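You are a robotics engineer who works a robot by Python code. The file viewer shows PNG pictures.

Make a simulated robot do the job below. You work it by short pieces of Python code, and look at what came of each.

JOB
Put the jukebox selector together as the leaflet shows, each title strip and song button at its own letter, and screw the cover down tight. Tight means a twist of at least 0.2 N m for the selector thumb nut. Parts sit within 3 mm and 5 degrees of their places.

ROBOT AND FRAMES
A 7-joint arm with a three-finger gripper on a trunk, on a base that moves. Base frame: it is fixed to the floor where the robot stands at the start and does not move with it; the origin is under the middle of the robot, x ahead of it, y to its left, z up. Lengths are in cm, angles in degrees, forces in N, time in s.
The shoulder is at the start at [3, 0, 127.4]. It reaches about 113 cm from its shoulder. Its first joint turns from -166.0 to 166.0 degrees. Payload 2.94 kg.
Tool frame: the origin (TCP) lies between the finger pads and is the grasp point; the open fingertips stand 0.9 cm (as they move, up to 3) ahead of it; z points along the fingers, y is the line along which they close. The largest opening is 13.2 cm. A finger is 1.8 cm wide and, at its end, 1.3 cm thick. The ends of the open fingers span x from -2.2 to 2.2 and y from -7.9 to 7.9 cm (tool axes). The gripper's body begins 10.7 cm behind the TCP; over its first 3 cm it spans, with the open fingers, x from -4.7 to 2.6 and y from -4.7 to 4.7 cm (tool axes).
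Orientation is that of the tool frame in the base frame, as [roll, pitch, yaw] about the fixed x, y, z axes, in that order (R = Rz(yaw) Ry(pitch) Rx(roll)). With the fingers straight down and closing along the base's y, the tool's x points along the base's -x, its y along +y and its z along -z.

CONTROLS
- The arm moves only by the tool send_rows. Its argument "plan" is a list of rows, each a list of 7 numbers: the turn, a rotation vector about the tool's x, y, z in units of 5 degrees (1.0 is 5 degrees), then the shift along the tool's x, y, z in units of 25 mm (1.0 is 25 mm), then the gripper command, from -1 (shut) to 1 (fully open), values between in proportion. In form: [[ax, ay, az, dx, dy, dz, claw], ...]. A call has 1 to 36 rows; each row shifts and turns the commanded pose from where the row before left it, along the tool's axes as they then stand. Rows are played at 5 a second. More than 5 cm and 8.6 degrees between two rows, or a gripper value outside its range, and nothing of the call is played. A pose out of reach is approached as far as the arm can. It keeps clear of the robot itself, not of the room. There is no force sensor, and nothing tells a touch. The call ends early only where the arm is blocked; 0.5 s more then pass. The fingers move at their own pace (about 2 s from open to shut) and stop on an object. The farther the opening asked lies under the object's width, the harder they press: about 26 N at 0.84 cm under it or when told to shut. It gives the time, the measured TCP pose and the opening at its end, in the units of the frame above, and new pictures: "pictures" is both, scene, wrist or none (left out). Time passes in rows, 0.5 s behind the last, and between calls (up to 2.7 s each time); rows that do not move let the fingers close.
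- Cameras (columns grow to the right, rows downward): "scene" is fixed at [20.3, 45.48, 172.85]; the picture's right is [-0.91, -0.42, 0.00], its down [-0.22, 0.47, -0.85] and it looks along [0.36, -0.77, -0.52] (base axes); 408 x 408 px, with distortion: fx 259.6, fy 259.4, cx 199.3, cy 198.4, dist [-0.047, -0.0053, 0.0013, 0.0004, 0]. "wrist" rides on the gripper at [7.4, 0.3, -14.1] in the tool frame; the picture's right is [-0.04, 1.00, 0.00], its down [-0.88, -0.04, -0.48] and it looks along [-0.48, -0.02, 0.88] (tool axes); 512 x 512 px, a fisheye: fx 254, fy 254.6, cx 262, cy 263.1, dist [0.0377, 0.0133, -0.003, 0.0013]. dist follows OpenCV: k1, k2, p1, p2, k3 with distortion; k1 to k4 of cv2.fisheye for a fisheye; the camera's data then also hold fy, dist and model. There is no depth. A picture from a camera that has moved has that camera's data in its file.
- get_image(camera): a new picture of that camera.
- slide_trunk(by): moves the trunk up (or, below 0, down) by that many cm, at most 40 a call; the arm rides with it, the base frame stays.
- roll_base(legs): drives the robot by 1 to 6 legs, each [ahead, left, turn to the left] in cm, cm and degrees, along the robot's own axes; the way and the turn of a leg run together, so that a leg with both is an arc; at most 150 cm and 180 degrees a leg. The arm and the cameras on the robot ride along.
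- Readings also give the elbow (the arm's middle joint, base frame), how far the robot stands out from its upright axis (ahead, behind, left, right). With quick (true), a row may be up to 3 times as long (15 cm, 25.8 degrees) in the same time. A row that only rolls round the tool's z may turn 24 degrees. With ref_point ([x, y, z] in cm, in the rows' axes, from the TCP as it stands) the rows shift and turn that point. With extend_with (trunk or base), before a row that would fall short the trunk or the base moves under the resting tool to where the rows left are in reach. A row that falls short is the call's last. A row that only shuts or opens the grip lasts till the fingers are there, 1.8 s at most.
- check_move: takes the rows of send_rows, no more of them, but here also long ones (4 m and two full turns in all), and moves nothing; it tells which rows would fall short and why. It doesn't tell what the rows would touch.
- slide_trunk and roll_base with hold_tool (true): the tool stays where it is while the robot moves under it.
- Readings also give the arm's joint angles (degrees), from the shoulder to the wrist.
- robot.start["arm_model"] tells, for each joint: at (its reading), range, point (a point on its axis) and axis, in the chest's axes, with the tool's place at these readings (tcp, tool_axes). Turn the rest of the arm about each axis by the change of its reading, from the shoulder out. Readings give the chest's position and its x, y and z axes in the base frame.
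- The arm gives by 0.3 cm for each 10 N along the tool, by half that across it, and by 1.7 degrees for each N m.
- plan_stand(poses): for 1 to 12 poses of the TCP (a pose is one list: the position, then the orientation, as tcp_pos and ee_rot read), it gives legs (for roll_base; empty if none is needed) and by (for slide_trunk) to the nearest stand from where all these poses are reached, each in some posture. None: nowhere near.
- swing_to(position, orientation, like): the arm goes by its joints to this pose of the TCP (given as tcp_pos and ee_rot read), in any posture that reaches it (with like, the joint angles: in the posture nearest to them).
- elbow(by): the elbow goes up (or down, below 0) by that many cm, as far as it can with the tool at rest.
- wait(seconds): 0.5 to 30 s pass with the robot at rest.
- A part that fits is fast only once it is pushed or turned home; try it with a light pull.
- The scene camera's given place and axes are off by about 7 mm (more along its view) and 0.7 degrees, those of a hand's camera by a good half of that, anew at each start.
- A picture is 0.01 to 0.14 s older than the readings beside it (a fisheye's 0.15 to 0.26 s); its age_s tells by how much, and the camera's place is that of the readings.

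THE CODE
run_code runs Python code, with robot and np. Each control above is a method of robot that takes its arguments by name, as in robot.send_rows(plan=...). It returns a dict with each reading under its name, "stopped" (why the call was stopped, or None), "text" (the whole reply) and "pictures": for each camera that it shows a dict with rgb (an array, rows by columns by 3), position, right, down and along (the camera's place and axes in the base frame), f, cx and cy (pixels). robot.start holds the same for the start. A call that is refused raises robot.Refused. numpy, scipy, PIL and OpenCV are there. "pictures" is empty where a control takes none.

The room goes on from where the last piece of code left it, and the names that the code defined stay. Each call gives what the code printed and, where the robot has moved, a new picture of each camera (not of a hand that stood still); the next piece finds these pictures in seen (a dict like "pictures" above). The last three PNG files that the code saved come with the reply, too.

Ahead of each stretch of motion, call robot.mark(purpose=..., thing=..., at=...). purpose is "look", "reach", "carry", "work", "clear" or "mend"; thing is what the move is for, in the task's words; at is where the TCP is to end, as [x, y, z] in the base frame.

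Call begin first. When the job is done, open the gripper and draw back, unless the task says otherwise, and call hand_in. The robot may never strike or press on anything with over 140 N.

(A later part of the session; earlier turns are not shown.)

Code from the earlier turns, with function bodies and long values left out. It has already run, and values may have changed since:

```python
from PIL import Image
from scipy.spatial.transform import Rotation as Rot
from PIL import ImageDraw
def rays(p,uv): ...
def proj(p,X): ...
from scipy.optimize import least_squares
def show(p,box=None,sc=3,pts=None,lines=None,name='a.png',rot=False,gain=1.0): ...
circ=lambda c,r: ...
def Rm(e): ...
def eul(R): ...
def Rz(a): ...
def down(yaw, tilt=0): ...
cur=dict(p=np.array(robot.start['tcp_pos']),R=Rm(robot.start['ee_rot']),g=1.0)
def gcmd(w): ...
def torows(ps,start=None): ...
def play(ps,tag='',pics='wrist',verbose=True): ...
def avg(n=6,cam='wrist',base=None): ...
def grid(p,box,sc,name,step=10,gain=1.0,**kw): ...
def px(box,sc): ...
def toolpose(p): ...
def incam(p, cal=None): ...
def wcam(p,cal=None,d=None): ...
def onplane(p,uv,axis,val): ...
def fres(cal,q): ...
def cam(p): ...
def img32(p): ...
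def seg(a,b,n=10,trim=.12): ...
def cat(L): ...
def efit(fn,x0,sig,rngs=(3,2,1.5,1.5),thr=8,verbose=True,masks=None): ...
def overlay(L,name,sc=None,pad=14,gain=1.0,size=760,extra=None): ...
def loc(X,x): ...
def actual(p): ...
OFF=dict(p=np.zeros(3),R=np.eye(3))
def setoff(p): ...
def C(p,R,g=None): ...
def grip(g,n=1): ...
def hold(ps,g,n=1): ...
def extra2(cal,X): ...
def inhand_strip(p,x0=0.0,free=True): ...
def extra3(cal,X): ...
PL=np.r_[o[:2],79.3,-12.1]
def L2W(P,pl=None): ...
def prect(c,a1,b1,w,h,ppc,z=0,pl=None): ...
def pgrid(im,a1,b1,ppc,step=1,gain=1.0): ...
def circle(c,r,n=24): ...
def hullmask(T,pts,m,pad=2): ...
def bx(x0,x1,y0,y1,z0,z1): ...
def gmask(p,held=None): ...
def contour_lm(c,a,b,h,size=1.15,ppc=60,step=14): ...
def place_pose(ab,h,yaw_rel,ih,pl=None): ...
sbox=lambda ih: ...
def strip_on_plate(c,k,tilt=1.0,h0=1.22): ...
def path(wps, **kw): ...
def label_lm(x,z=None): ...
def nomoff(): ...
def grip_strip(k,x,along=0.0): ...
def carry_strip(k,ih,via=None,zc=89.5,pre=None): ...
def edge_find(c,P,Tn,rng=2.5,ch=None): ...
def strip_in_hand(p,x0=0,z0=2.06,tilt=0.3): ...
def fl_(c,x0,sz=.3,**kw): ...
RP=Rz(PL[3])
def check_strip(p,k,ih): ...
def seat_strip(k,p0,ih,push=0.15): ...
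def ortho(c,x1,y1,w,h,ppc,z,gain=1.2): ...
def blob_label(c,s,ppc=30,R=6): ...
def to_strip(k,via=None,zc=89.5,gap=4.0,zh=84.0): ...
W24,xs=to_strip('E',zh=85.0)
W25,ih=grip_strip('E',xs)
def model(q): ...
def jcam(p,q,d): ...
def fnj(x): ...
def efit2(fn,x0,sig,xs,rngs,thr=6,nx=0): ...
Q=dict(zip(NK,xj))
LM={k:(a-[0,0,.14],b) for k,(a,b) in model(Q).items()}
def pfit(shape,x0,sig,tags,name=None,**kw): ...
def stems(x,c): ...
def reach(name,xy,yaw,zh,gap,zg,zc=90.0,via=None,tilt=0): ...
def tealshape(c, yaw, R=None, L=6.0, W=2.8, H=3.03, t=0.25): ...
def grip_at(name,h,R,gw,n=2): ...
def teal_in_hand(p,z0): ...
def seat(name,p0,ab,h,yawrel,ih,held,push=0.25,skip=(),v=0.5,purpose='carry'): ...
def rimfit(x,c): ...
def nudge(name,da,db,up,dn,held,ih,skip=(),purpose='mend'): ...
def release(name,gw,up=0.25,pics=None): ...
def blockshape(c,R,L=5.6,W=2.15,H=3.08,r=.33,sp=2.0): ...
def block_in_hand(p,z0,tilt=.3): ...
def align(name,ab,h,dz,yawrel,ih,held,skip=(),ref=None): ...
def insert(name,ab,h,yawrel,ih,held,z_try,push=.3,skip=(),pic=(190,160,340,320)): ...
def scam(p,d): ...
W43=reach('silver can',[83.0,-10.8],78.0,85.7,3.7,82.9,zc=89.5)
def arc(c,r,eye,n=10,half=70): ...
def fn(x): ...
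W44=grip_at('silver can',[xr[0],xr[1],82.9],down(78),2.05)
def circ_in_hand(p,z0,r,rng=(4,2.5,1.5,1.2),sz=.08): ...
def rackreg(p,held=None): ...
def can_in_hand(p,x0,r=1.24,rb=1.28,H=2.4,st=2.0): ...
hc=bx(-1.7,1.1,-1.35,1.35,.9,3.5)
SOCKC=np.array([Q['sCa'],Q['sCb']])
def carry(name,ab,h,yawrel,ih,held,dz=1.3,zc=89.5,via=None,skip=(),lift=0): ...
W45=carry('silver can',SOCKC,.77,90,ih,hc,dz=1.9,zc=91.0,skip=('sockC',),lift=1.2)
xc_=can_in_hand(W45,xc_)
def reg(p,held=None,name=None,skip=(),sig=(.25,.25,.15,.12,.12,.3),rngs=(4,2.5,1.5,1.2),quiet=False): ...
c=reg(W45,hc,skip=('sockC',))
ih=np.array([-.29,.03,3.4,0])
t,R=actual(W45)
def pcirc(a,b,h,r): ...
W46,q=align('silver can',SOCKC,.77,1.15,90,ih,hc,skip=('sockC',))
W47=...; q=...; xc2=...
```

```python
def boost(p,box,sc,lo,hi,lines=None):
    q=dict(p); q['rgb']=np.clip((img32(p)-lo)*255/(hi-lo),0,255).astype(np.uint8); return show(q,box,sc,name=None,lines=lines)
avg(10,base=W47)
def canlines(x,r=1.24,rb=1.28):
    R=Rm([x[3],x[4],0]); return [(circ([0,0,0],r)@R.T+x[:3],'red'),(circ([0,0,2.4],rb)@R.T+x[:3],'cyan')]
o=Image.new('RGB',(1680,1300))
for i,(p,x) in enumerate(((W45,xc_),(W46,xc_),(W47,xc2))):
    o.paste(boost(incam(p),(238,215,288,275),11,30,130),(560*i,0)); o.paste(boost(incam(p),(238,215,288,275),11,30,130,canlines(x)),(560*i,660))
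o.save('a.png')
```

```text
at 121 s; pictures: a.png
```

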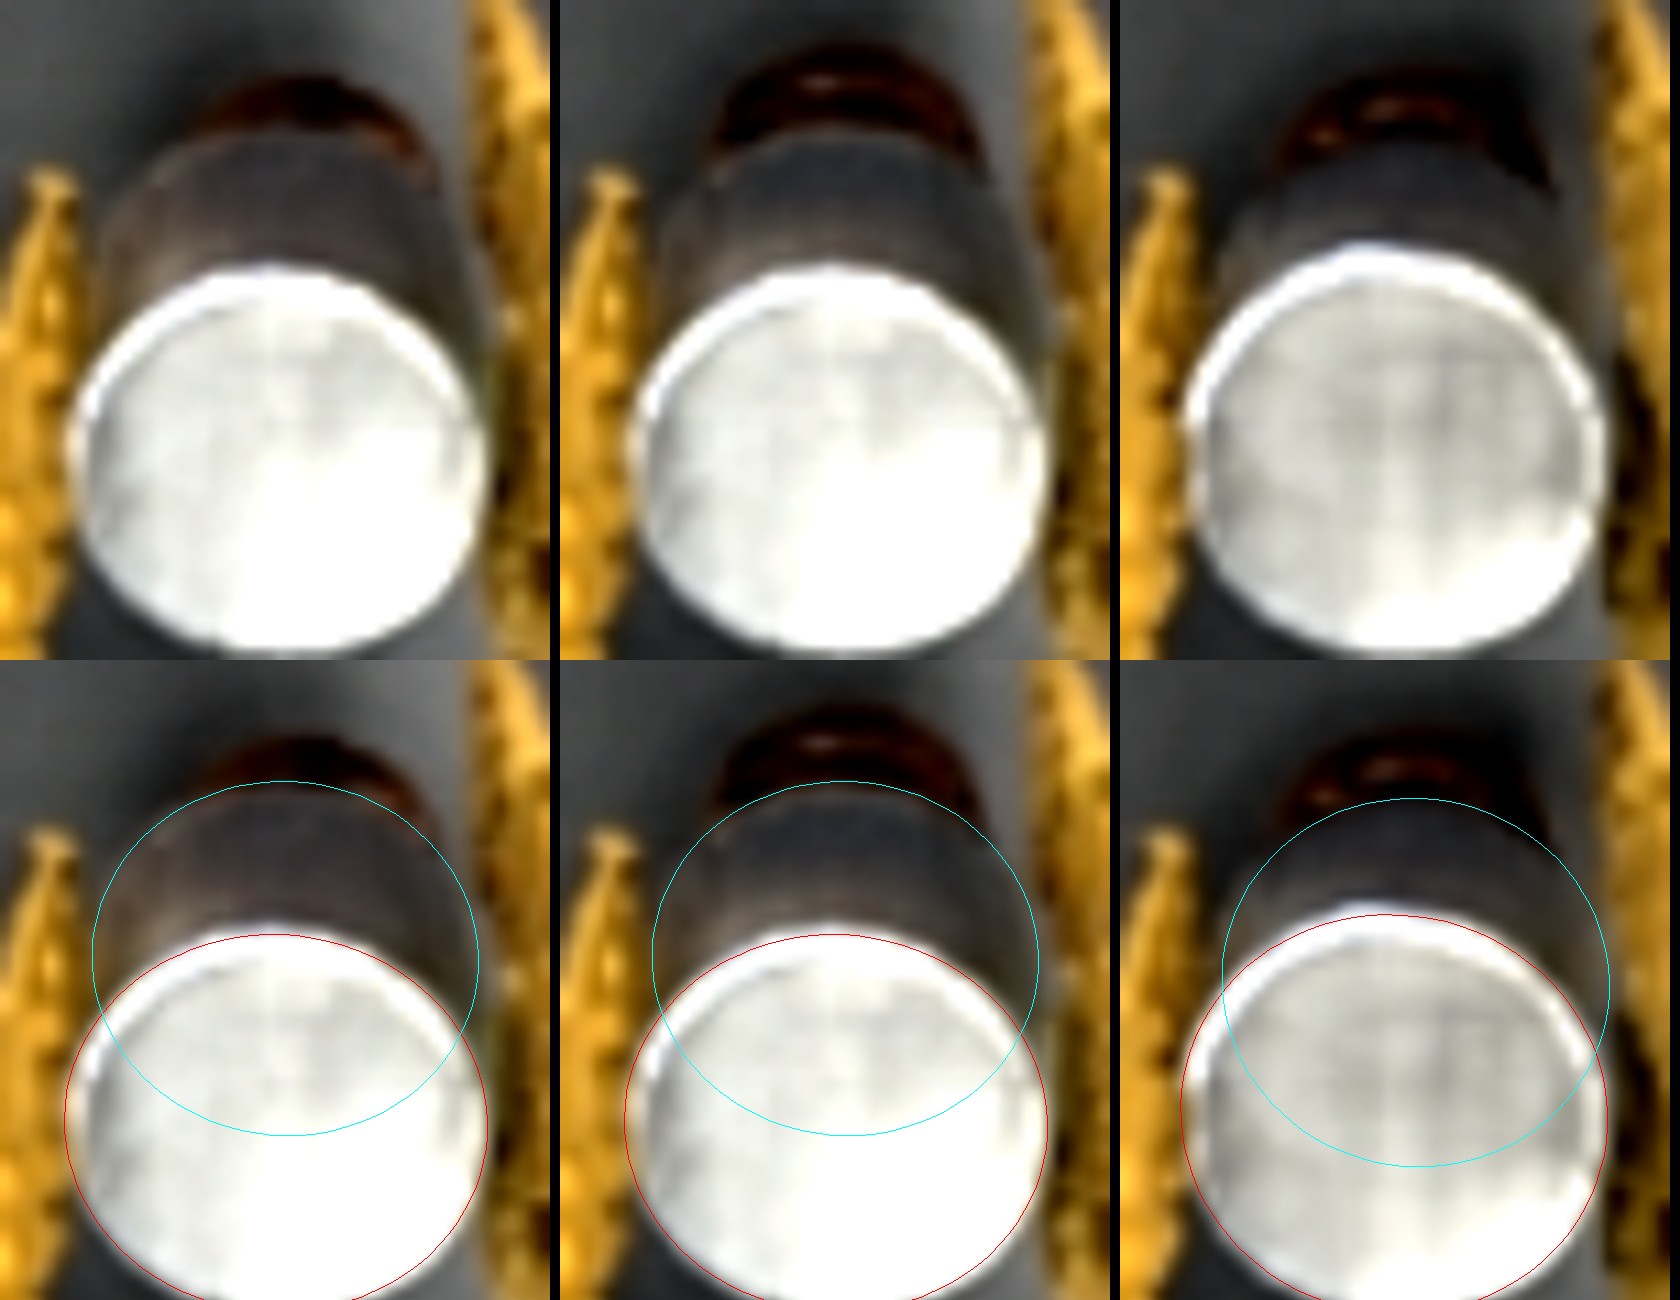

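```python
def upright(u,frac=1.0):
    u=np.asarray(u,float)/np.linalg.norm(u); v=np.cross(u,[0,0,1.]); return Rot.from_rotvec(v/max(np.linalg.norm(v),1e-9)*np.arcsin(np.linalg.norm(v))*frac).as_matrix()
def place_pose(ab,h,yawrel,ih,pl=None):
    pl=PL if pl is None else pl
    R=down(pl[3]+yawrel+ih[3])
    if len(ih)==7: R=R@upright(ih[4:7])
    return L2W([ab[0],ab[1],h],pl)-R@ih[:3],R
def can_ref(x,frac=.85):
    u=Rm([x[3]*.6,x[4],0])@[0,0,1.]; base=x[:3]+u*2.4; tip=base+u*.8
    return np.r_[tip,0,u*[frac,frac,1]]
ih=can_ref(xc2); print(ih)
OFF['p']=np.array([OFF['p'][0],OFF['p'][1],-.5])
tp,TR=place_pose(SOCKC,0,90,ih); robot.mark(purpose='mend',thing='silver can',at=tp.tolist())
ps=[(cur['p']+[0,0,.9],cur['R'],cur['g'])]; st=dict(p=ps[0][0],R=cur['R'],g=cur['g'])
ps+=path([C(tp+[0,0,1.3],TR)],start=st,wmax=2.5)
W48=play(hold(ps,cur['g']),'upright can'); avg(8,base=W48); c=reg(W48,hc,skip=('sockC',))
xc3=can_in_hand(W48,xc2); t,R=actual(W48); print('tip',loc(t+R@ih[:3],PL),loc(t+R@can_ref(xc3)[:3],PL),'goal',SOCKC)
o=Image.new('RGB',(1440,900)); o.paste(boost(incam(W48),(238,212,288,275),14,30,130,canlines(xc3)),(0,0)); o.paste(boost(c,(238,212,288,275),14,30,130,[(pcirc(*SOCKC,0,1.05),'cyan'),(pcirc(*SOCKC,.77,1.05),'lime')]),(720,0)); o.save('a.png')
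```

```text
[-0.46  0.03  4.02  0.   -0.08  0.03  0.99]
upright can rows 4 t 122.7 tcp [ 63.42 -48.12  84.61] err [0.04 0.07 0.33] rot err [ 0.08  0.29 -0.07] gap 2.53 J [38.0, 20.2, 37.6, 87.9, -6.9, 31.0, -110.5]
fit [-0.09  0.2  -0.07  0.06 -0.32 -0.04] sd [0.01 0.01 0.03 0.07 0.06 0.05] n 189 med px 0.2
tcp in plate [ 9.49 -7.76  5.07] yaw 90.14 tilt [-1.84  4.54]
fit [-0.11 -0.08  0.77 -6.49 -7.41] sd [0.02 0.01 0.04 0.4  0.42] n 45 med px 0.2
base [-0.42  0.2   3.13]
tip [ 9.59 -7.63  1.03] [ 9.47 -7.55  1.1 ] goal [ 9.48 -7.81]
at 123 s; pictures: scene, wrist, a.png
```

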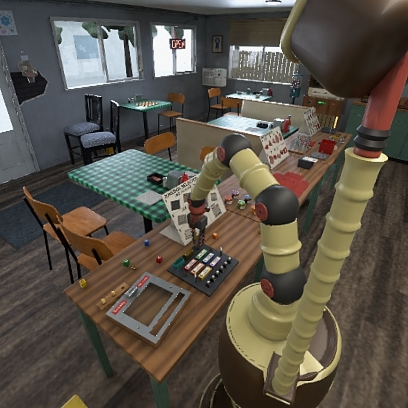

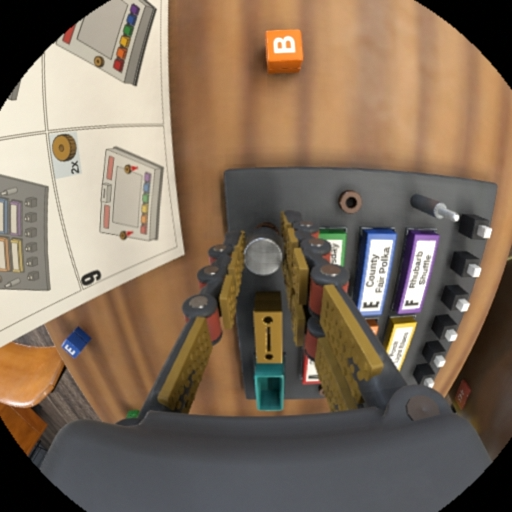

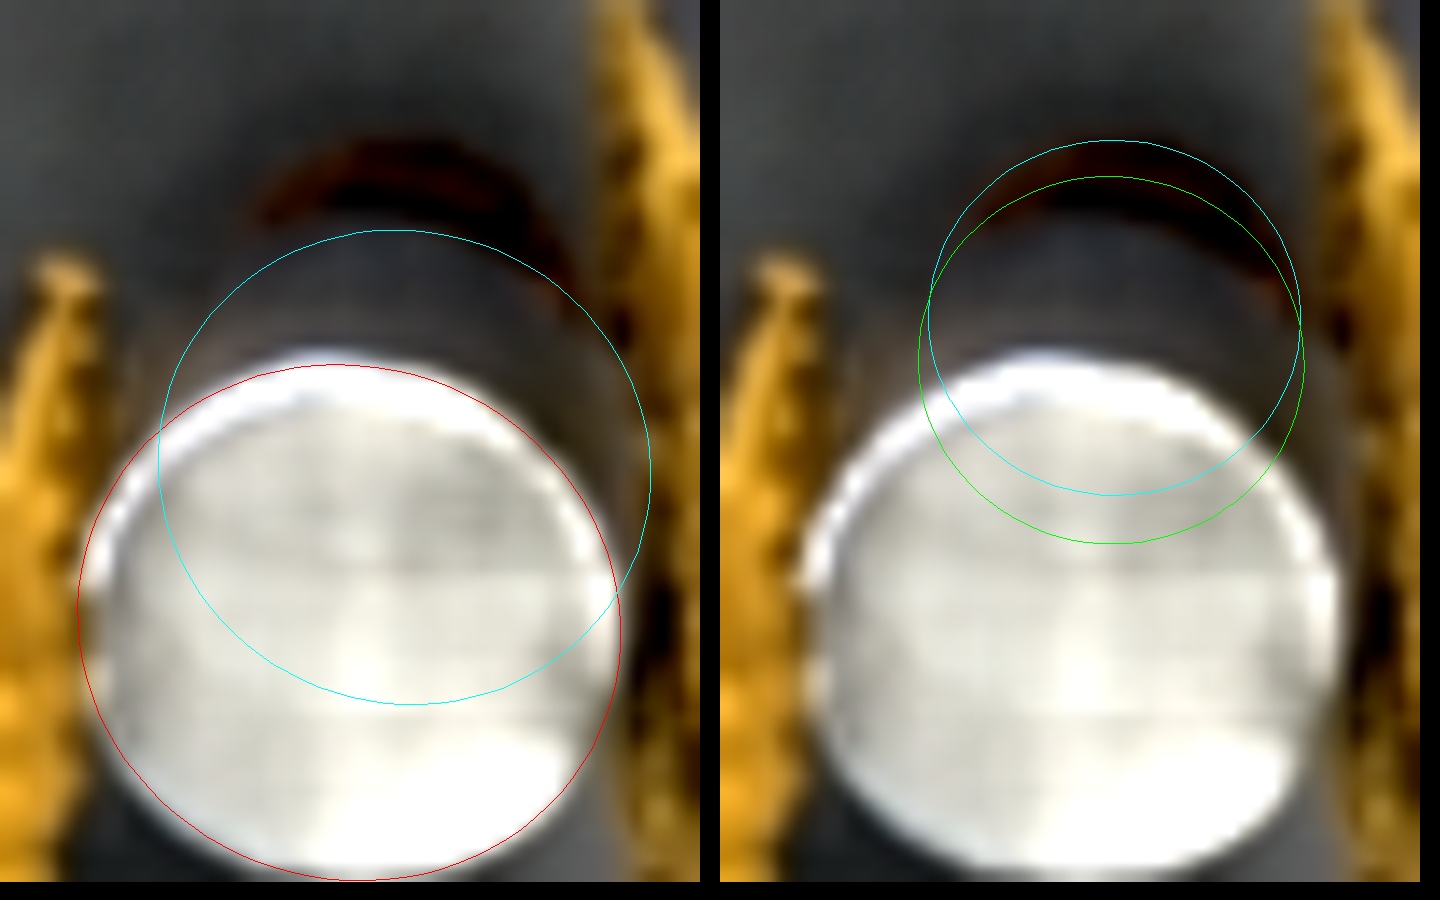

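```python
T=incam(W48); f=px((238,212),14)
def fitarc(T,pts,z,r):
    P=onplane(T,pts,2,z)[:,:2]; s=least_squares(lambda c:np.linalg.norm(P-c,axis=1)-r,P.mean(0)-[1,0]); return s.x,s.fun.round(2)
print(fitarc(T,[f(265,234),f(320,213),f(370,210),f(430,221),f(480,245),f(530,287),f(205,280)],3.22,1.28))
f=px((238,215),11); print(fitarc(T,[f(1285-1120,175),f(1330-1120,150),f(1400-1120,139),f(1460-1120,147),f(1510-1120,168),f(1545-1120,195),f(1240-1120,225)],3.22,1.28))
print(fitarc(T,[f(715-560,185),f(760-560,148),f(830-560,130),f(900-560,137),f(950-560,160),f(985-560,190),f(672-560,225)],3.38,1.28))
def topfit(p): 
    return efit(lambda x:[(incam(p),)+circle(x[:3],x[3],40)],[-.15,-.07,.85,1.25],[.3,.2,.3,.005],rngs=(2,1.5,1.2),thr=6)
for p in (W46,W47,W48): topfit(p)
o=Image.new('RGB',(1440,900)); o.paste(boost(incam(W47),(238,212,288,275),14,35,95),(0,0)); o.paste(boost(incam(W48),(238,212,288,275),14,35,95),(720,0)); o.save('a.png')
```

```text
(array([-0.32, -0.01]), array([-0.  ,  0.03,  0.03,  0.02, -0.01, -0.04, -0.05]))
(array([-0.33, -0.02]), array([ 0.01,  0.01, -0.  , -0.  , -0.  , -0.  , -0.01]))
(array([-0.34, -0.01]), array([-0.04,  0.01,  0.01,  0.01, -0.  , -0.02,  0.02]))
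fit [-0.31 -0.06  1.04  1.25] sd [0.04 0.01 0.08 0.  ] n 40 med px 0.12
fit [-0.03 -0.07  0.59  1.25] sd [0.04 0.01 0.08 0.  ] n 40 med px 0.36
fit [-0.   -0.08  0.49  1.25] sd [0.04 0.01 0.08 0.  ] n 40 med px 0.39
at 123 s; pictures: a.png
```

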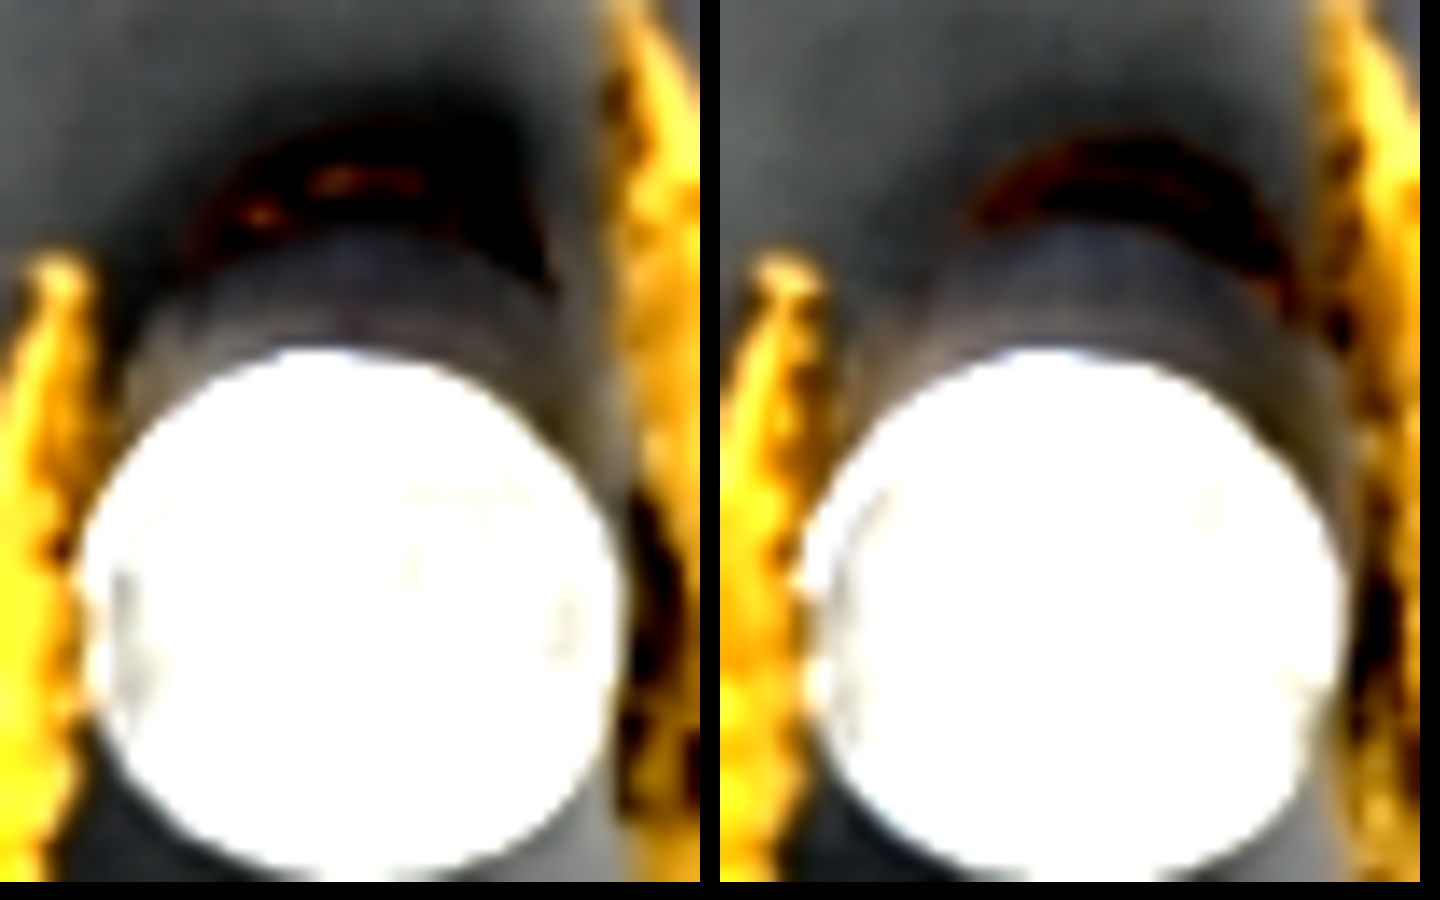

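```python
f=px((238,212),14); f2=px((238,215),11)
bp=np.array([f(265,234),f(320,213),f(370,210),f(430,221),f(480,245),f(530,287),f(205,280),f2(165,175),f2(210,150),f2(280,139),f2(340,147),f2(390,168),f2(425,195),f2(120,225)])
def canfit(ps_,bp,x0):
    x=np.array(x0,float); T=incam(ps_[0])
    for it in range(3):
        R=Rm([x[3],x[4],0]); P,Tn=circle([0,0,0],1.25,40); M=[edge_find(incam(p),P@R.T+x[:3],Tn@R.T,1.3) for p in ps_]
        def res(x):
            R=Rm([x[3],x[4],0]); uv=proj(T,P@R.T+x[:3]); r=[(((uv-q)*n).sum(1))[b>6]/.4 for q,n,b in M]
            cb=x[:3]+R[:,2]*2.4; d=rays(T,bp); X=T['position']+d*((cb-T['position'])@R[:,2]/(d@R[:,2]))[:,None]
            return np.concatenate(r+[(np.linalg.norm(X-cb,axis=1)-1.28)/.02,[(x[2]-x0[2])/.12]])
        s=least_squares(res,x,loss='soft_l1'); x=s.x
    print(x,'base',x[:3]+Rm([x[3],x[4],0])[:,2]*2.4,np.sqrt(np.diag(np.linalg.inv(s.jac.T@s.jac)))); return x
canfit([W46],np.array([f2(155,185),f2(200,148),f2(270,130),f2(340,137),f2(390,160),f2(425,190),f2(112,225)]),[-.3,-.06,1.03,0,0])
xc3=canfit([W47,W48],bp,[-.1,-.07,.85,-1,-5])
u=Rm([xc3[3],xc3[4],0])[:,2]; tip=xc3[:3]+u*3.2; t,R=actual(W48); print(tip,loc(t+R@tip,PL),R@u)
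```

```text
[-0.35 -0.07  1.11 -1.39 -1.17] base [-0.39 -0.01  3.51] [0.02 0.01 0.05 0.52 0.36]
[-0.13 -0.08  0.79 -1.75 -5.42] base [-0.35 -0.    3.18] [0.02 0.01 0.04 0.36 0.26]
[-0.43  0.02  3.98] [ 9.59 -7.65  1.07] [ 0.    0.01 -1.  ]
at 123 s; pictures: none, as the robot has not moved
```

```python
def shift(name,da,db,dz,held,ref,skip=(),purpose='carry',v=.35,first=0.0):
    s=RP@[da,db,0]; p0=cur['p'].copy(); robot.mark(purpose=purpose,thing=name,at=(cur['mp']+s+[0,0,dz]).tolist())
    n=int(np.ceil(abs(dz-first)/v)); ps=[(p0+s+[0,0,first],cur['R'],cur['g'])]*(2 if np.hypot(da,db)>.03 else 0)+[(p0+s+[0,0,first+(dz-first)*(i+1)/n],cur['R'],cur['g']) for i in range(n)]
    p=play(ps,'shift '+name); avg(6,base=p); o=OFF['p'].copy()
    reg(p,held,skip=skip); t,R=actual(p); q=loc(t+R@ref,PL); print('ref in plate',q,'lag',OFF['p']-o); return p,q
W49,q=shift('silver can',-.11,-.17,-.75,hc,tip,skip=('sockC',),purpose='mend')
topfit(W49); boost(incam(W49),(228,205,298,280),12,25,150).save('a.png')
```

```text
shift silver can rows 5 t 123.9 tcp [ 63.16 -48.22  84.11] err [-0.08  0.11  0.58] rot err [0.3  0.35 0.02] gap 2.53 J [38.3, 20.8, 37.7, 87.6, -6.7, 30.7, -110.9]
fit [-0.01 -0.01 -0.05 -0.16 -0.    0.03] sd [0.01 0.01 0.02 0.06 0.06 0.05] n 184 med px 0.18
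tcp in plate [ 9.32 -7.97  4.52] yaw 90.09 tilt [-1.39  4.6 ]
ref in plate [ 9.4  -7.86  0.52] lag [ 0.06  0.03 -0.2 ]
fit [ 0.1  -0.08  0.47  1.25] sd [0.04 0.01 0.08 0.  ] n 40 med px 0.48
at 124 s; pictures: scene, wrist, a.png
```

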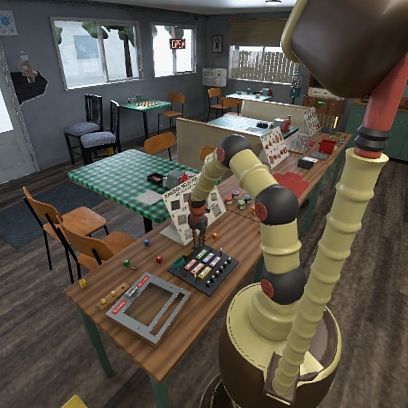

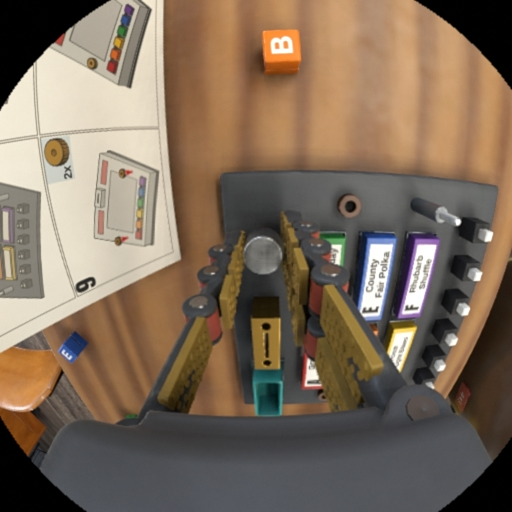

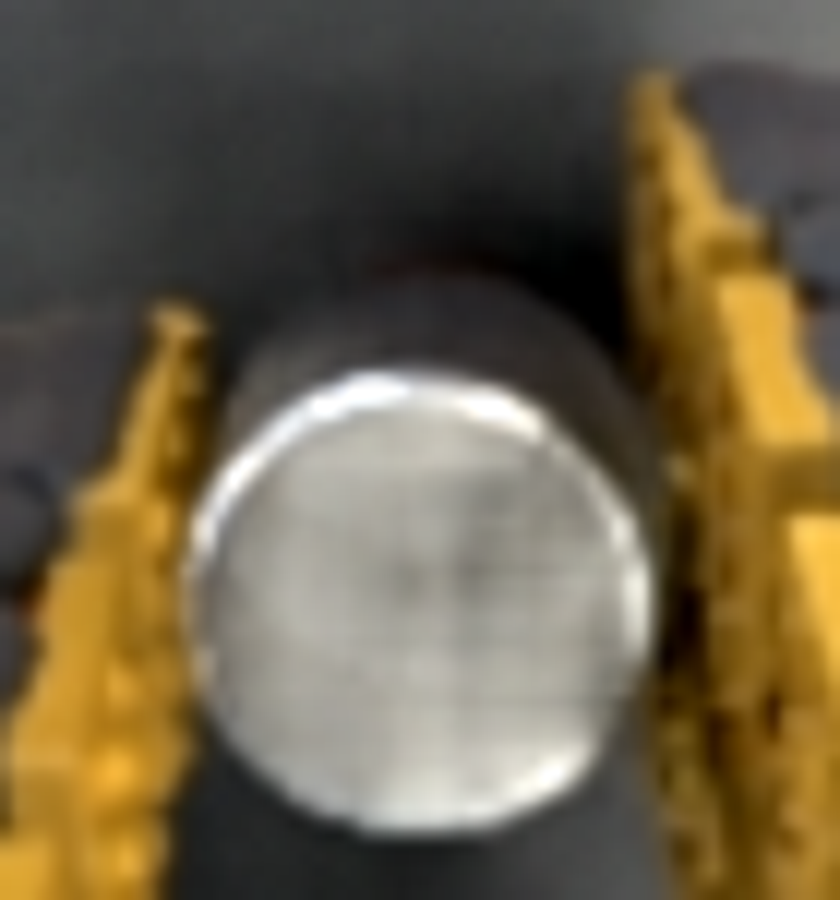

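```python
W50,q=shift('silver can',.06,.09,-.6,hc,tip,skip=('sockC',),purpose='work',v=.3)
topfit(W50); boost(incam(W50),(228,205,298,280),12,25,150).save('a.png')
```

```text
shift silver can rows 4 t 125.0 tcp [ 63.18 -48.07  83.55] err [-0.13  0.18  0.62] rot err [ 0.02  0.5  -0.19] gap 2.53 J [38.1, 21.1, 38.0, 87.5, -7.3, 30.1, -110.2]
fit [-0.05  0.06  0.12 -0.09  0.    0.08] sd [0.01 0.01 0.03 0.07 0.07 0.05] n 179 med px 0.19
tcp in plate [ 9.32 -7.95  4.24] yaw 90.15 tilt [-1.56  4.81]
ref in plate [ 9.4  -7.86  0.24] lag [ 0.08  0.05 -0.32]
fit [ 0.1  -0.08  0.49  1.25] sd [0.04 0.01 0.08 0.  ] n 40 med px 0.47
at 125 s; pictures: scene, wrist, a.png
```

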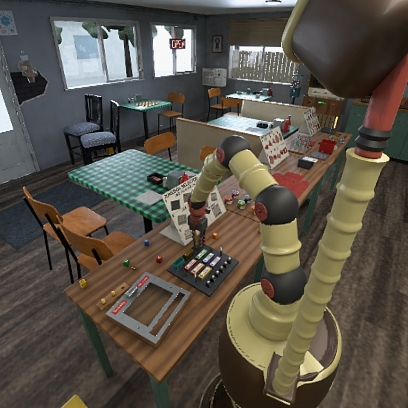

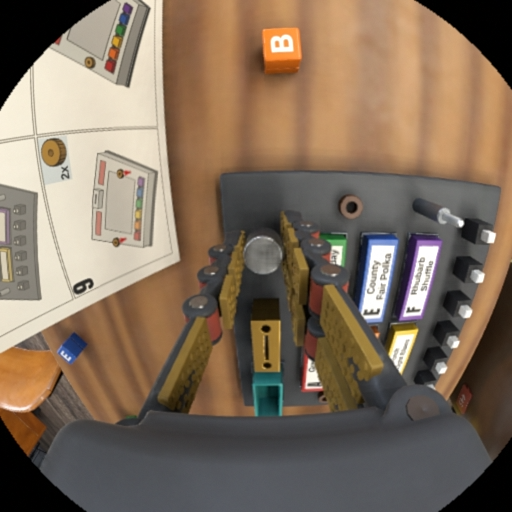

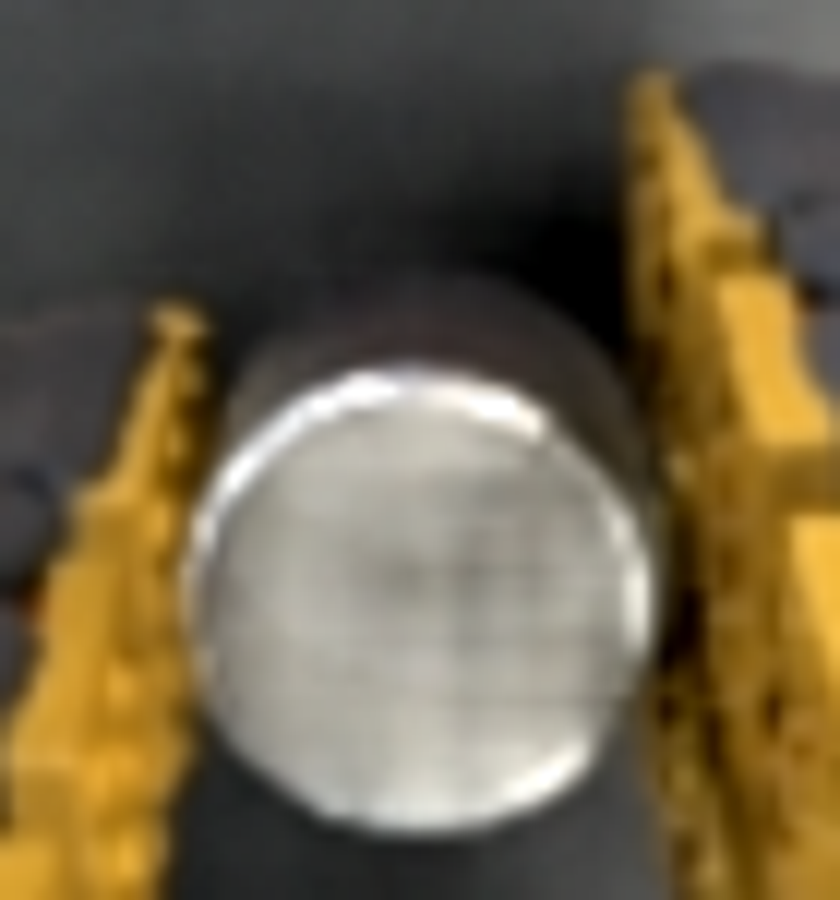

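```python
W51,q=shift('silver can',0,0,-.3,hc,tip,skip=('sockC',),purpose='work',v=.3)
topfit(W51); boost(incam(W51),(228,205,298,280),12,25,150).save('a.png')
def imscale(p0,p1,box=(330,170,500,330)):
    # change of the camera's height from the picture alone
    c0=cam(p0); c1=cam(p1); print(loc(c0['position'],PL),loc(c1['position'],PL))
imscale(W50,W51)
```

```text
shift silver can rows 1 t 125.4 tcp [ 63.18 -48.07  83.53] err [-0.13  0.18  0.9 ] rot err [ 0.1   0.39 -0.18] gap 2.53 J [38.2, 21.3, 37.9, 87.3, -7.0, 30.2, -110.5]
fit [-0.04  0.1  -0.12 -0.14  0.1  -0.  ] sd [0.01 0.01 0.03 0.07 0.07 0.05] n 179 med px 0.21
tcp in plate [ 9.34 -7.91  3.99] yaw 90.08 tilt [-1.5   4.78]
ref in plate [ 9.42 -7.81 -0.01] lag [-0.03 -0.04 -0.05]
fit [ 0.02 -0.08  0.45  1.25] sd [0.04 0.01 0.08 0.  ] n 40 med px 0.44
[  8.72 -13.98  18.37] [  8.74 -13.95  18.11]
at 125 s; pictures: scene, wrist, a.png
```

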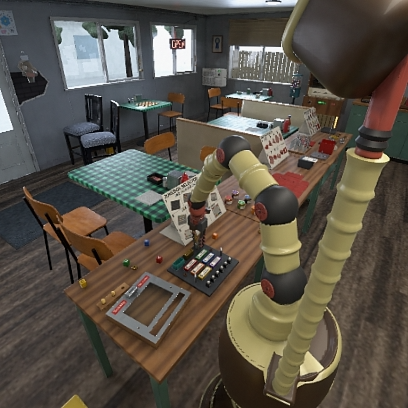

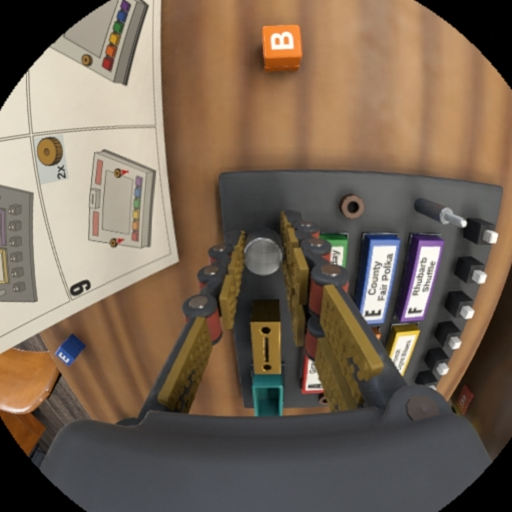

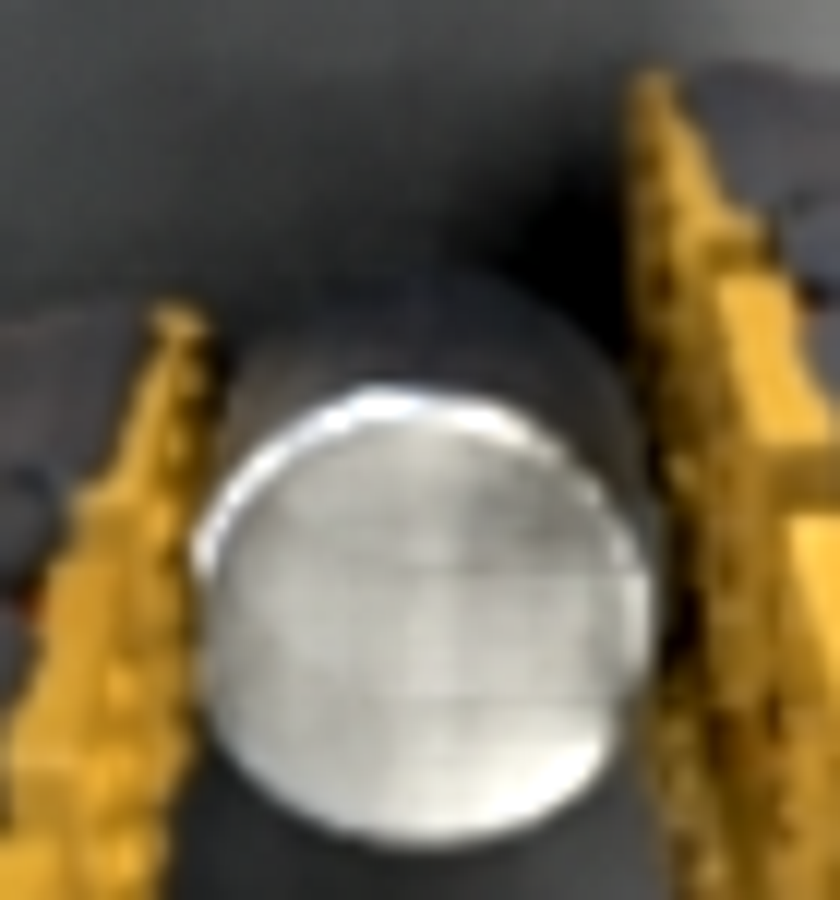

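```python
W52=release('silver can',3.3,up=.5,pics='wrist'); avg(4,base=W52); c=reg(W52,hc,skip=('sockC',))
efit(lambda x:[(dict(c,mask=None),)+(lambda P,Tn:(L2W(P),Tn@RP.T))(*circle(x[:3],1.25,30))],[*SOCKC,3.17],[.2,.2,.3],rngs=(2.5,1.5,1.2))
W44['d']=rackreg(W44); c43,c44,c24,c25=cam(W43),cam(W44),cam(W24),cam(W25)
def revsil(prof,cen,Rb,eye,n=72):
    """outline of a body of revolution: prof [(r,z)], returns points and tangents on the convex hull in the view"""
    t=np.linspace(0,2*np.pi,n,endpoint=False); P=np.concatenate([np.c_[r*np.cos(t),r*np.sin(t),np.full(n,z)] for r,z in prof]); return P@Rb.T+cen
o=Image.new('RGB',(1600,800))
B1=np.array([83.97,-5.85,79.48]); prof=[(.7,0),(.7,.3),(.72,1.5),(.4,2.05)]
for i,c in enumerate((c43,c44,c24,c25)):
    u,v=proj(c,B1+[0,0,1])[0].astype(int); box=(u-20,v-20,u+20,v+20)
    o.paste(show(c,box,10,name=None),(400*i,0)); o.paste(show(c,box,10,name=None,lines=[(circ(B1+[0,0,z],r),'blue') for r,z in prof]),(400*i,400))
o.save('a.png')
```

```text
release silver can rows 2 t 126.5 tcp [ 63.15 -48.22  83.5 ] err [-0.16  0.03  0.37] rot err [ 0.18  0.27 -0.07] gap 3.29 J [38.2, 21.1, 38.0, 87.6, -7.0, 30.1, -110.5]
fit [-0.05 -0.04 -0.16 -0.    0.11 -0.02] sd [0.01 0.01 0.03 0.07 0.06 0.05] n 181 med px 0.2
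tcp in plate [ 9.32 -7.98  3.83] yaw 90.11 tilt [-1.33  4.6 ]
fit [ 9.46 -7.88  3.33] sd [0.01 0.03 0.06] n 30 med px 0.16
fit [ 0.07  0.17 -0.01 -0.    0.   -0.05] sd [0.04 0.03 0.1  0.1  0.1  0.17] n 20 med px 0.1
at 127 s; pictures: scene, wrist, a.png
```

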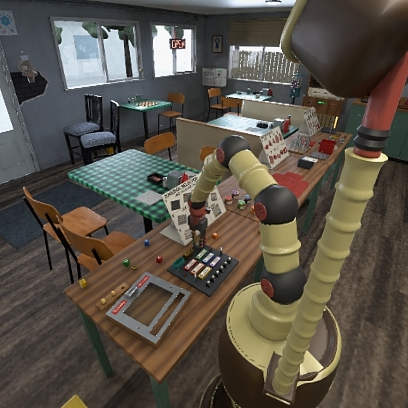

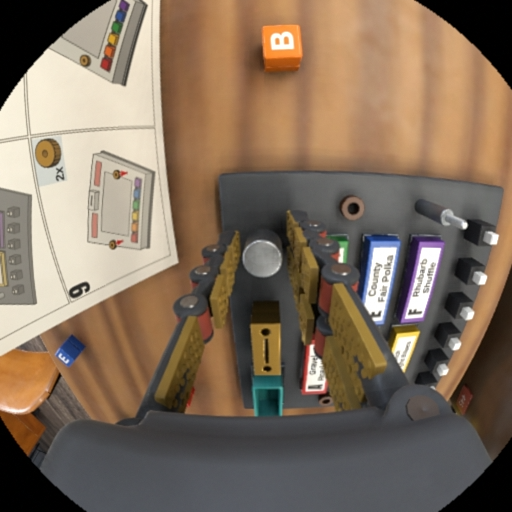

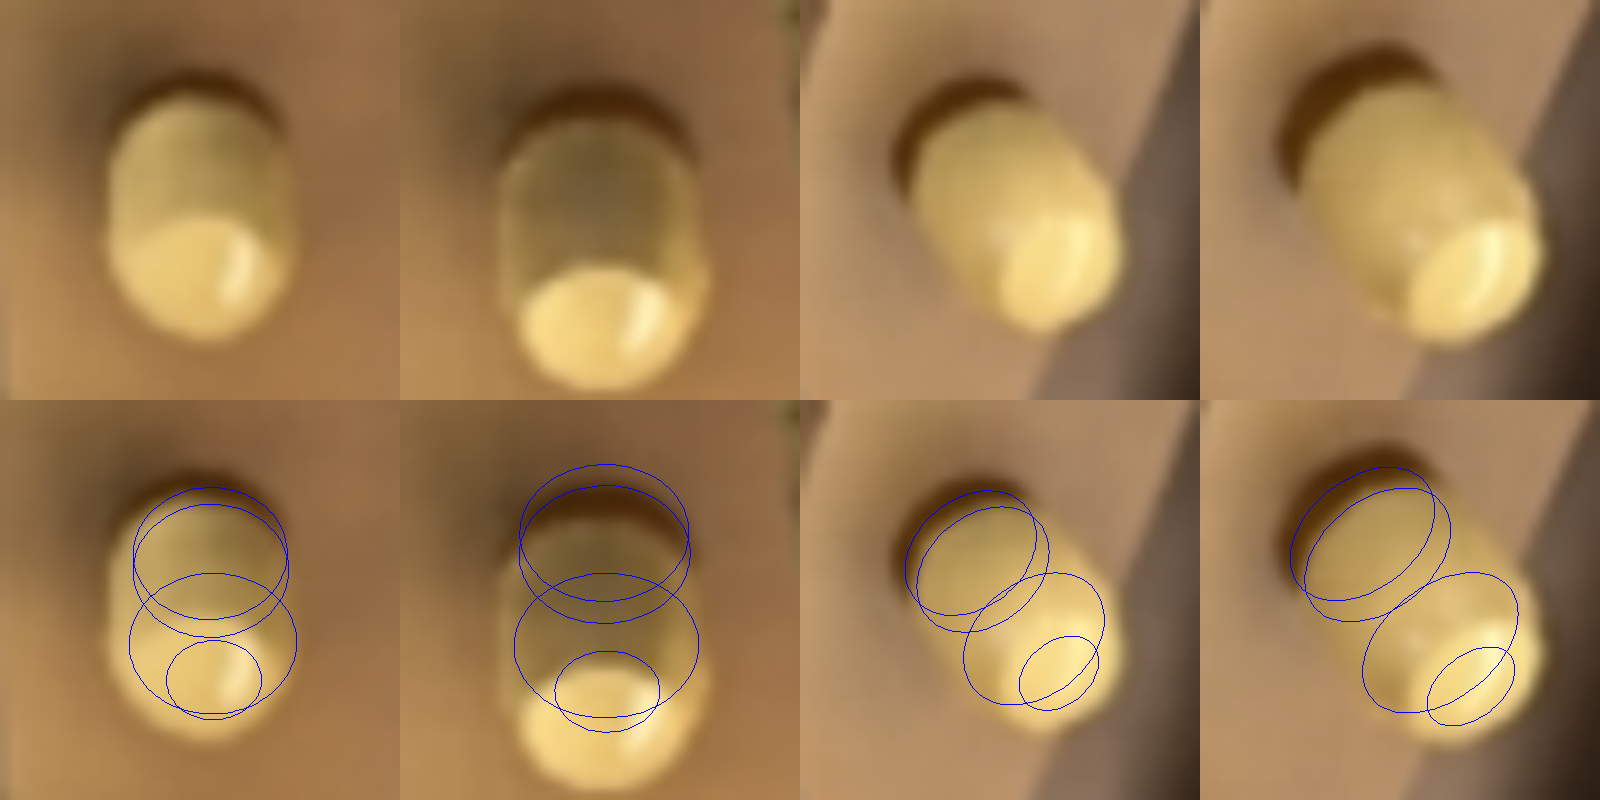

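```python
def bulbshape(cen,Rb,eye,rc=.8,hc_=.4,rg=.8,rt=.6,ht=2.1,collar=True):
    e=Rb.T@(eye-cen); a0=np.arctan2(e[1],e[0]); E=[circle([0,0,ht],rt,18),arc([0,0,hc_],rg,e,10,65)]
    if collar: E.append(arc([0,0,0],rc,e,8,50))
    for s in (1,-1):
        a=a0+s*np.arccos(min(.99,rg/np.hypot(e[0],e[1]))); b=rg*np.array([np.cos(a),np.sin(a),0]); E.append(seg(b+[0,0,hc_+.1],b+[0,0,ht-.5],5))
    P,Tn=cat(E); return P@Rb.T+cen,Tn@Rb.T
xb1=efit(lambda x:[(c,)+bulbshape(np.r_[x[:2],79.48],np.eye(3),c['position'],*x[2:]) for c in (c43,c24,c25)],[84.02,-5.87,.8,.38,.8,.6,2.12],[.1,.1,.08,.1,.08,.08,.15],rngs=(1.8,1.3,1.0),thr=3); overlay(efit.last,'b.png',size=500,pad=6)
W53=reach('lamp bulb',xb1[:2],78.0,85.3,3.0,82.95,zc=90.5)
c=cam(W53)
x=efit(lambda x:[(c,)+bulbshape(x[:3],np.eye(3),c['position'],*xb1[2:])],[*xb1[:2],79.48],[.3,.3,.08],rngs=(4,2.5,1.5,1.0),thr=3); overlay(efit.last,'a.png',size=900,pad=40)
```

```text
fit [84.04 -5.97  0.79  0.52  0.79  0.61  2.16] sd [0.01 0.01 0.01 0.02 0.01 0.01 0.01] n 138 med px 0.18
over lamp bulb rows 17 t 131.0 tcp [84.08 -6.01 84.99] err [-0.01  0.18 -0.01] rot err [ 0.24  0.15 -0.1 ] gap 2.96 J [-4.6, 31.6, 31.1, 74.2, 0.2, 42.9, -73.5]
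fit [84.03 -5.98 79.42] sd [0.01 0.03 0.07] n 46 med px 0.42
at 131 s; pictures: scene, wrist, b.png, a.png
```

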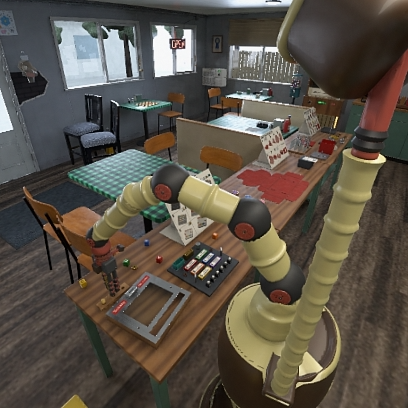

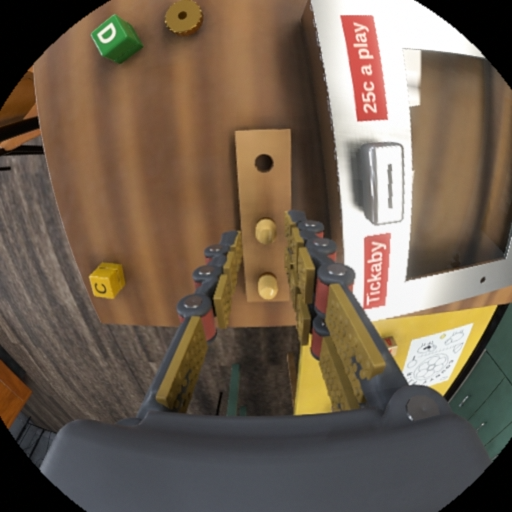

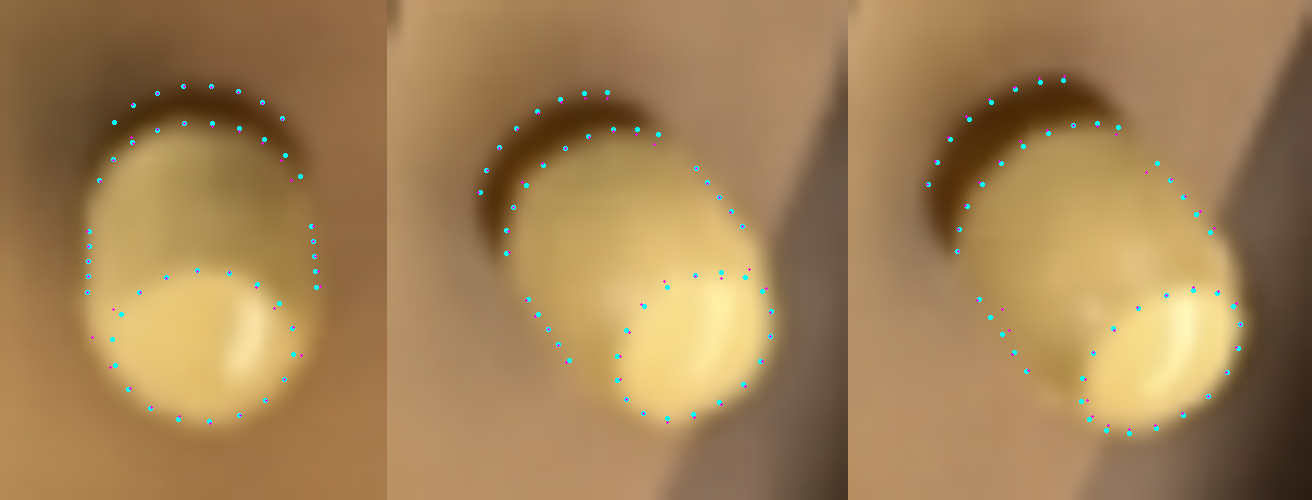

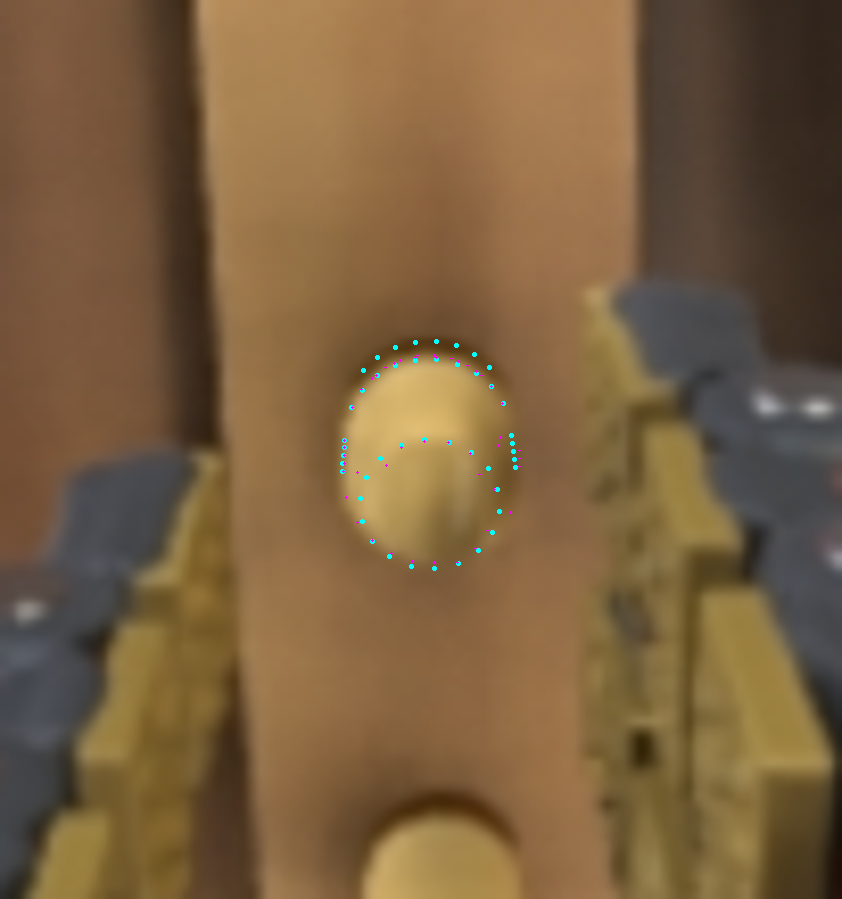

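```python
def bulb_in_hand(p,x0,sig=(.3,.2,.07,.01,.01),rngs=(4,2.5,1.5,1.0),collar=True):
    T=incam(p); Z=np.diag([1.,-1,-1])
    x=efit(lambda x:[(T,)+bulbshape(x[:3],Rm([x[3],x[4],0])@Z,T['position'],*xb1[2:],collar=collar)],x0,sig,rngs=rngs,thr=3); return x
def lower_open(name,h,R):
    robot.mark(purpose='reach',thing=name,at=[float(v) for v in h])
    p=play(path([C(h,R)],slow=(1.0,0.8)),'around '+name); avg(5,base=p); return p
def close_on(name,dx,dy,gw,dz=0):
    ps=[]
    if max(abs(dx),abs(dy),abs(dz))>.07: ps=[(cur['p']+cur['R']@[dx,dy,dz],cur['R'],cur['g'])]*2
    e=ps[-1][0] if ps else cur['p']
    p=play(ps+[(e,cur['R'],gcmd(gw))]*2,'grip '+name); avg(6,base=p); return p
W54=lower_open('lamp bulb',[x[0],x[1],x[2]+3.75],down(78))
zb=(cur['mp'][2]+toolpose(W54)[0][2])/2-79.46
ib=bulb_in_hand(W54,[0,0,(zb+3.75)/2,0,0]); overlay(efit.last,'a.png',size=900,pad=30); print(zb)
```

```text
around lamp bulb rows 2 t 131.9 tcp [83.83 -5.94 83.32] err [-0.06  0.37  0.09] rot err [ 0.2   0.15 -0.22] gap 2.96 J [-4.6, 32.4, 31.9, 74.3, 0.2, 41.2, -73.5]
fit [-0.11 -0.08  3.78 -0.   -0.  ] sd [0.03 0.01 0.06 0.01 0.01] n 46 med px 0.25
3.7737253700301068
at 132 s; pictures: scene, wrist, a.png
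```

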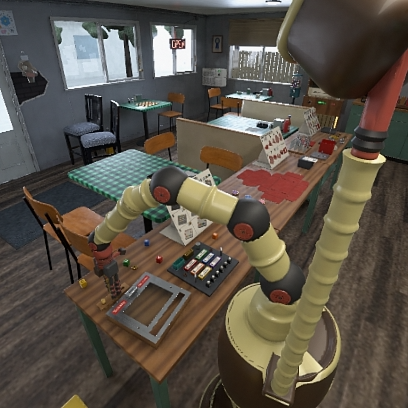

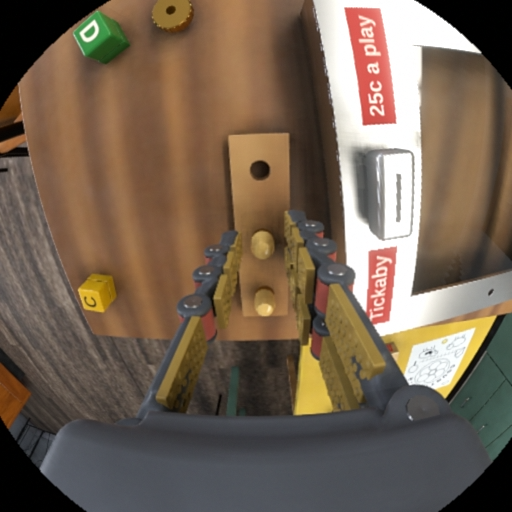

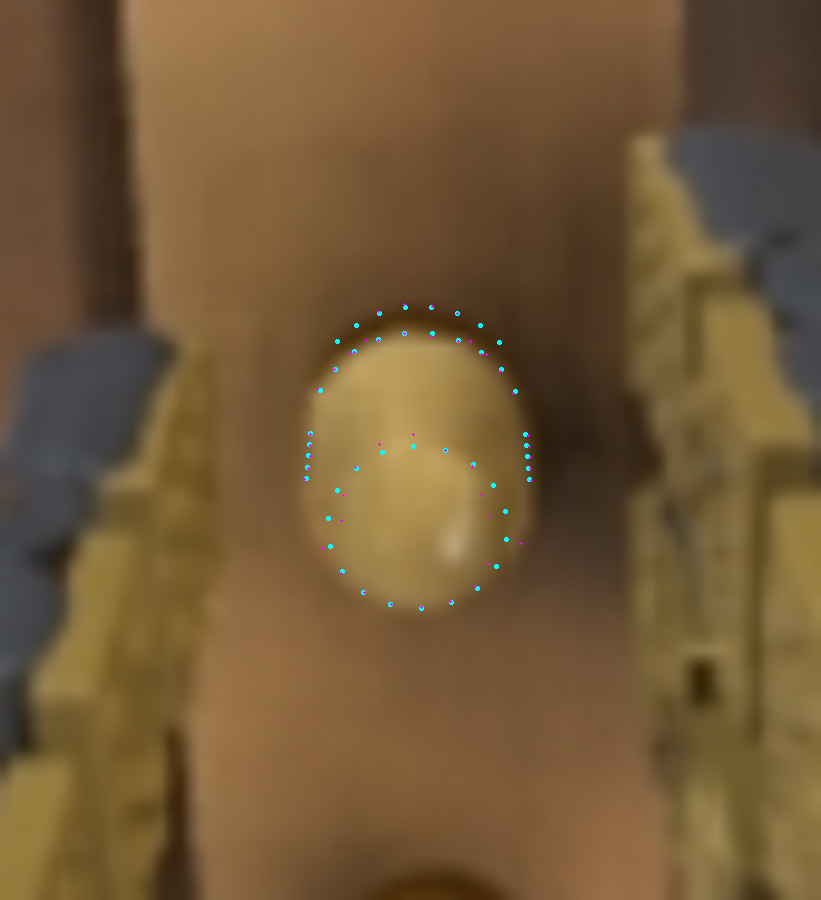

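```python
W55=close_on('lamp bulb',-.11,-.12,1.05)
ib=bulb_in_hand(W55,[0,0.04,3.78,0,0],sig=(.3,.2,.07,3,3)); overlay(efit.last,'a.png',size=900,pad=25,gain=1.3)
```

```text
grip lamp bulb rows 4 t 133.6 tcp [83.99 -5.98 83.37] err [-0.04  0.24  0.14] rot err [-0.07  0.31 -0.12] gap 1.52 J [-4.7, 32.8, 31.6, 73.8, 0.0, 41.8, -73.3]
fit [-0.12 -0.01  3.77 -1.86 -3.78] sd [0.03 0.02 0.06 0.62 0.59] n 46 med px 0.45
at 134 s; pictures: scene, wrist, a.png
```

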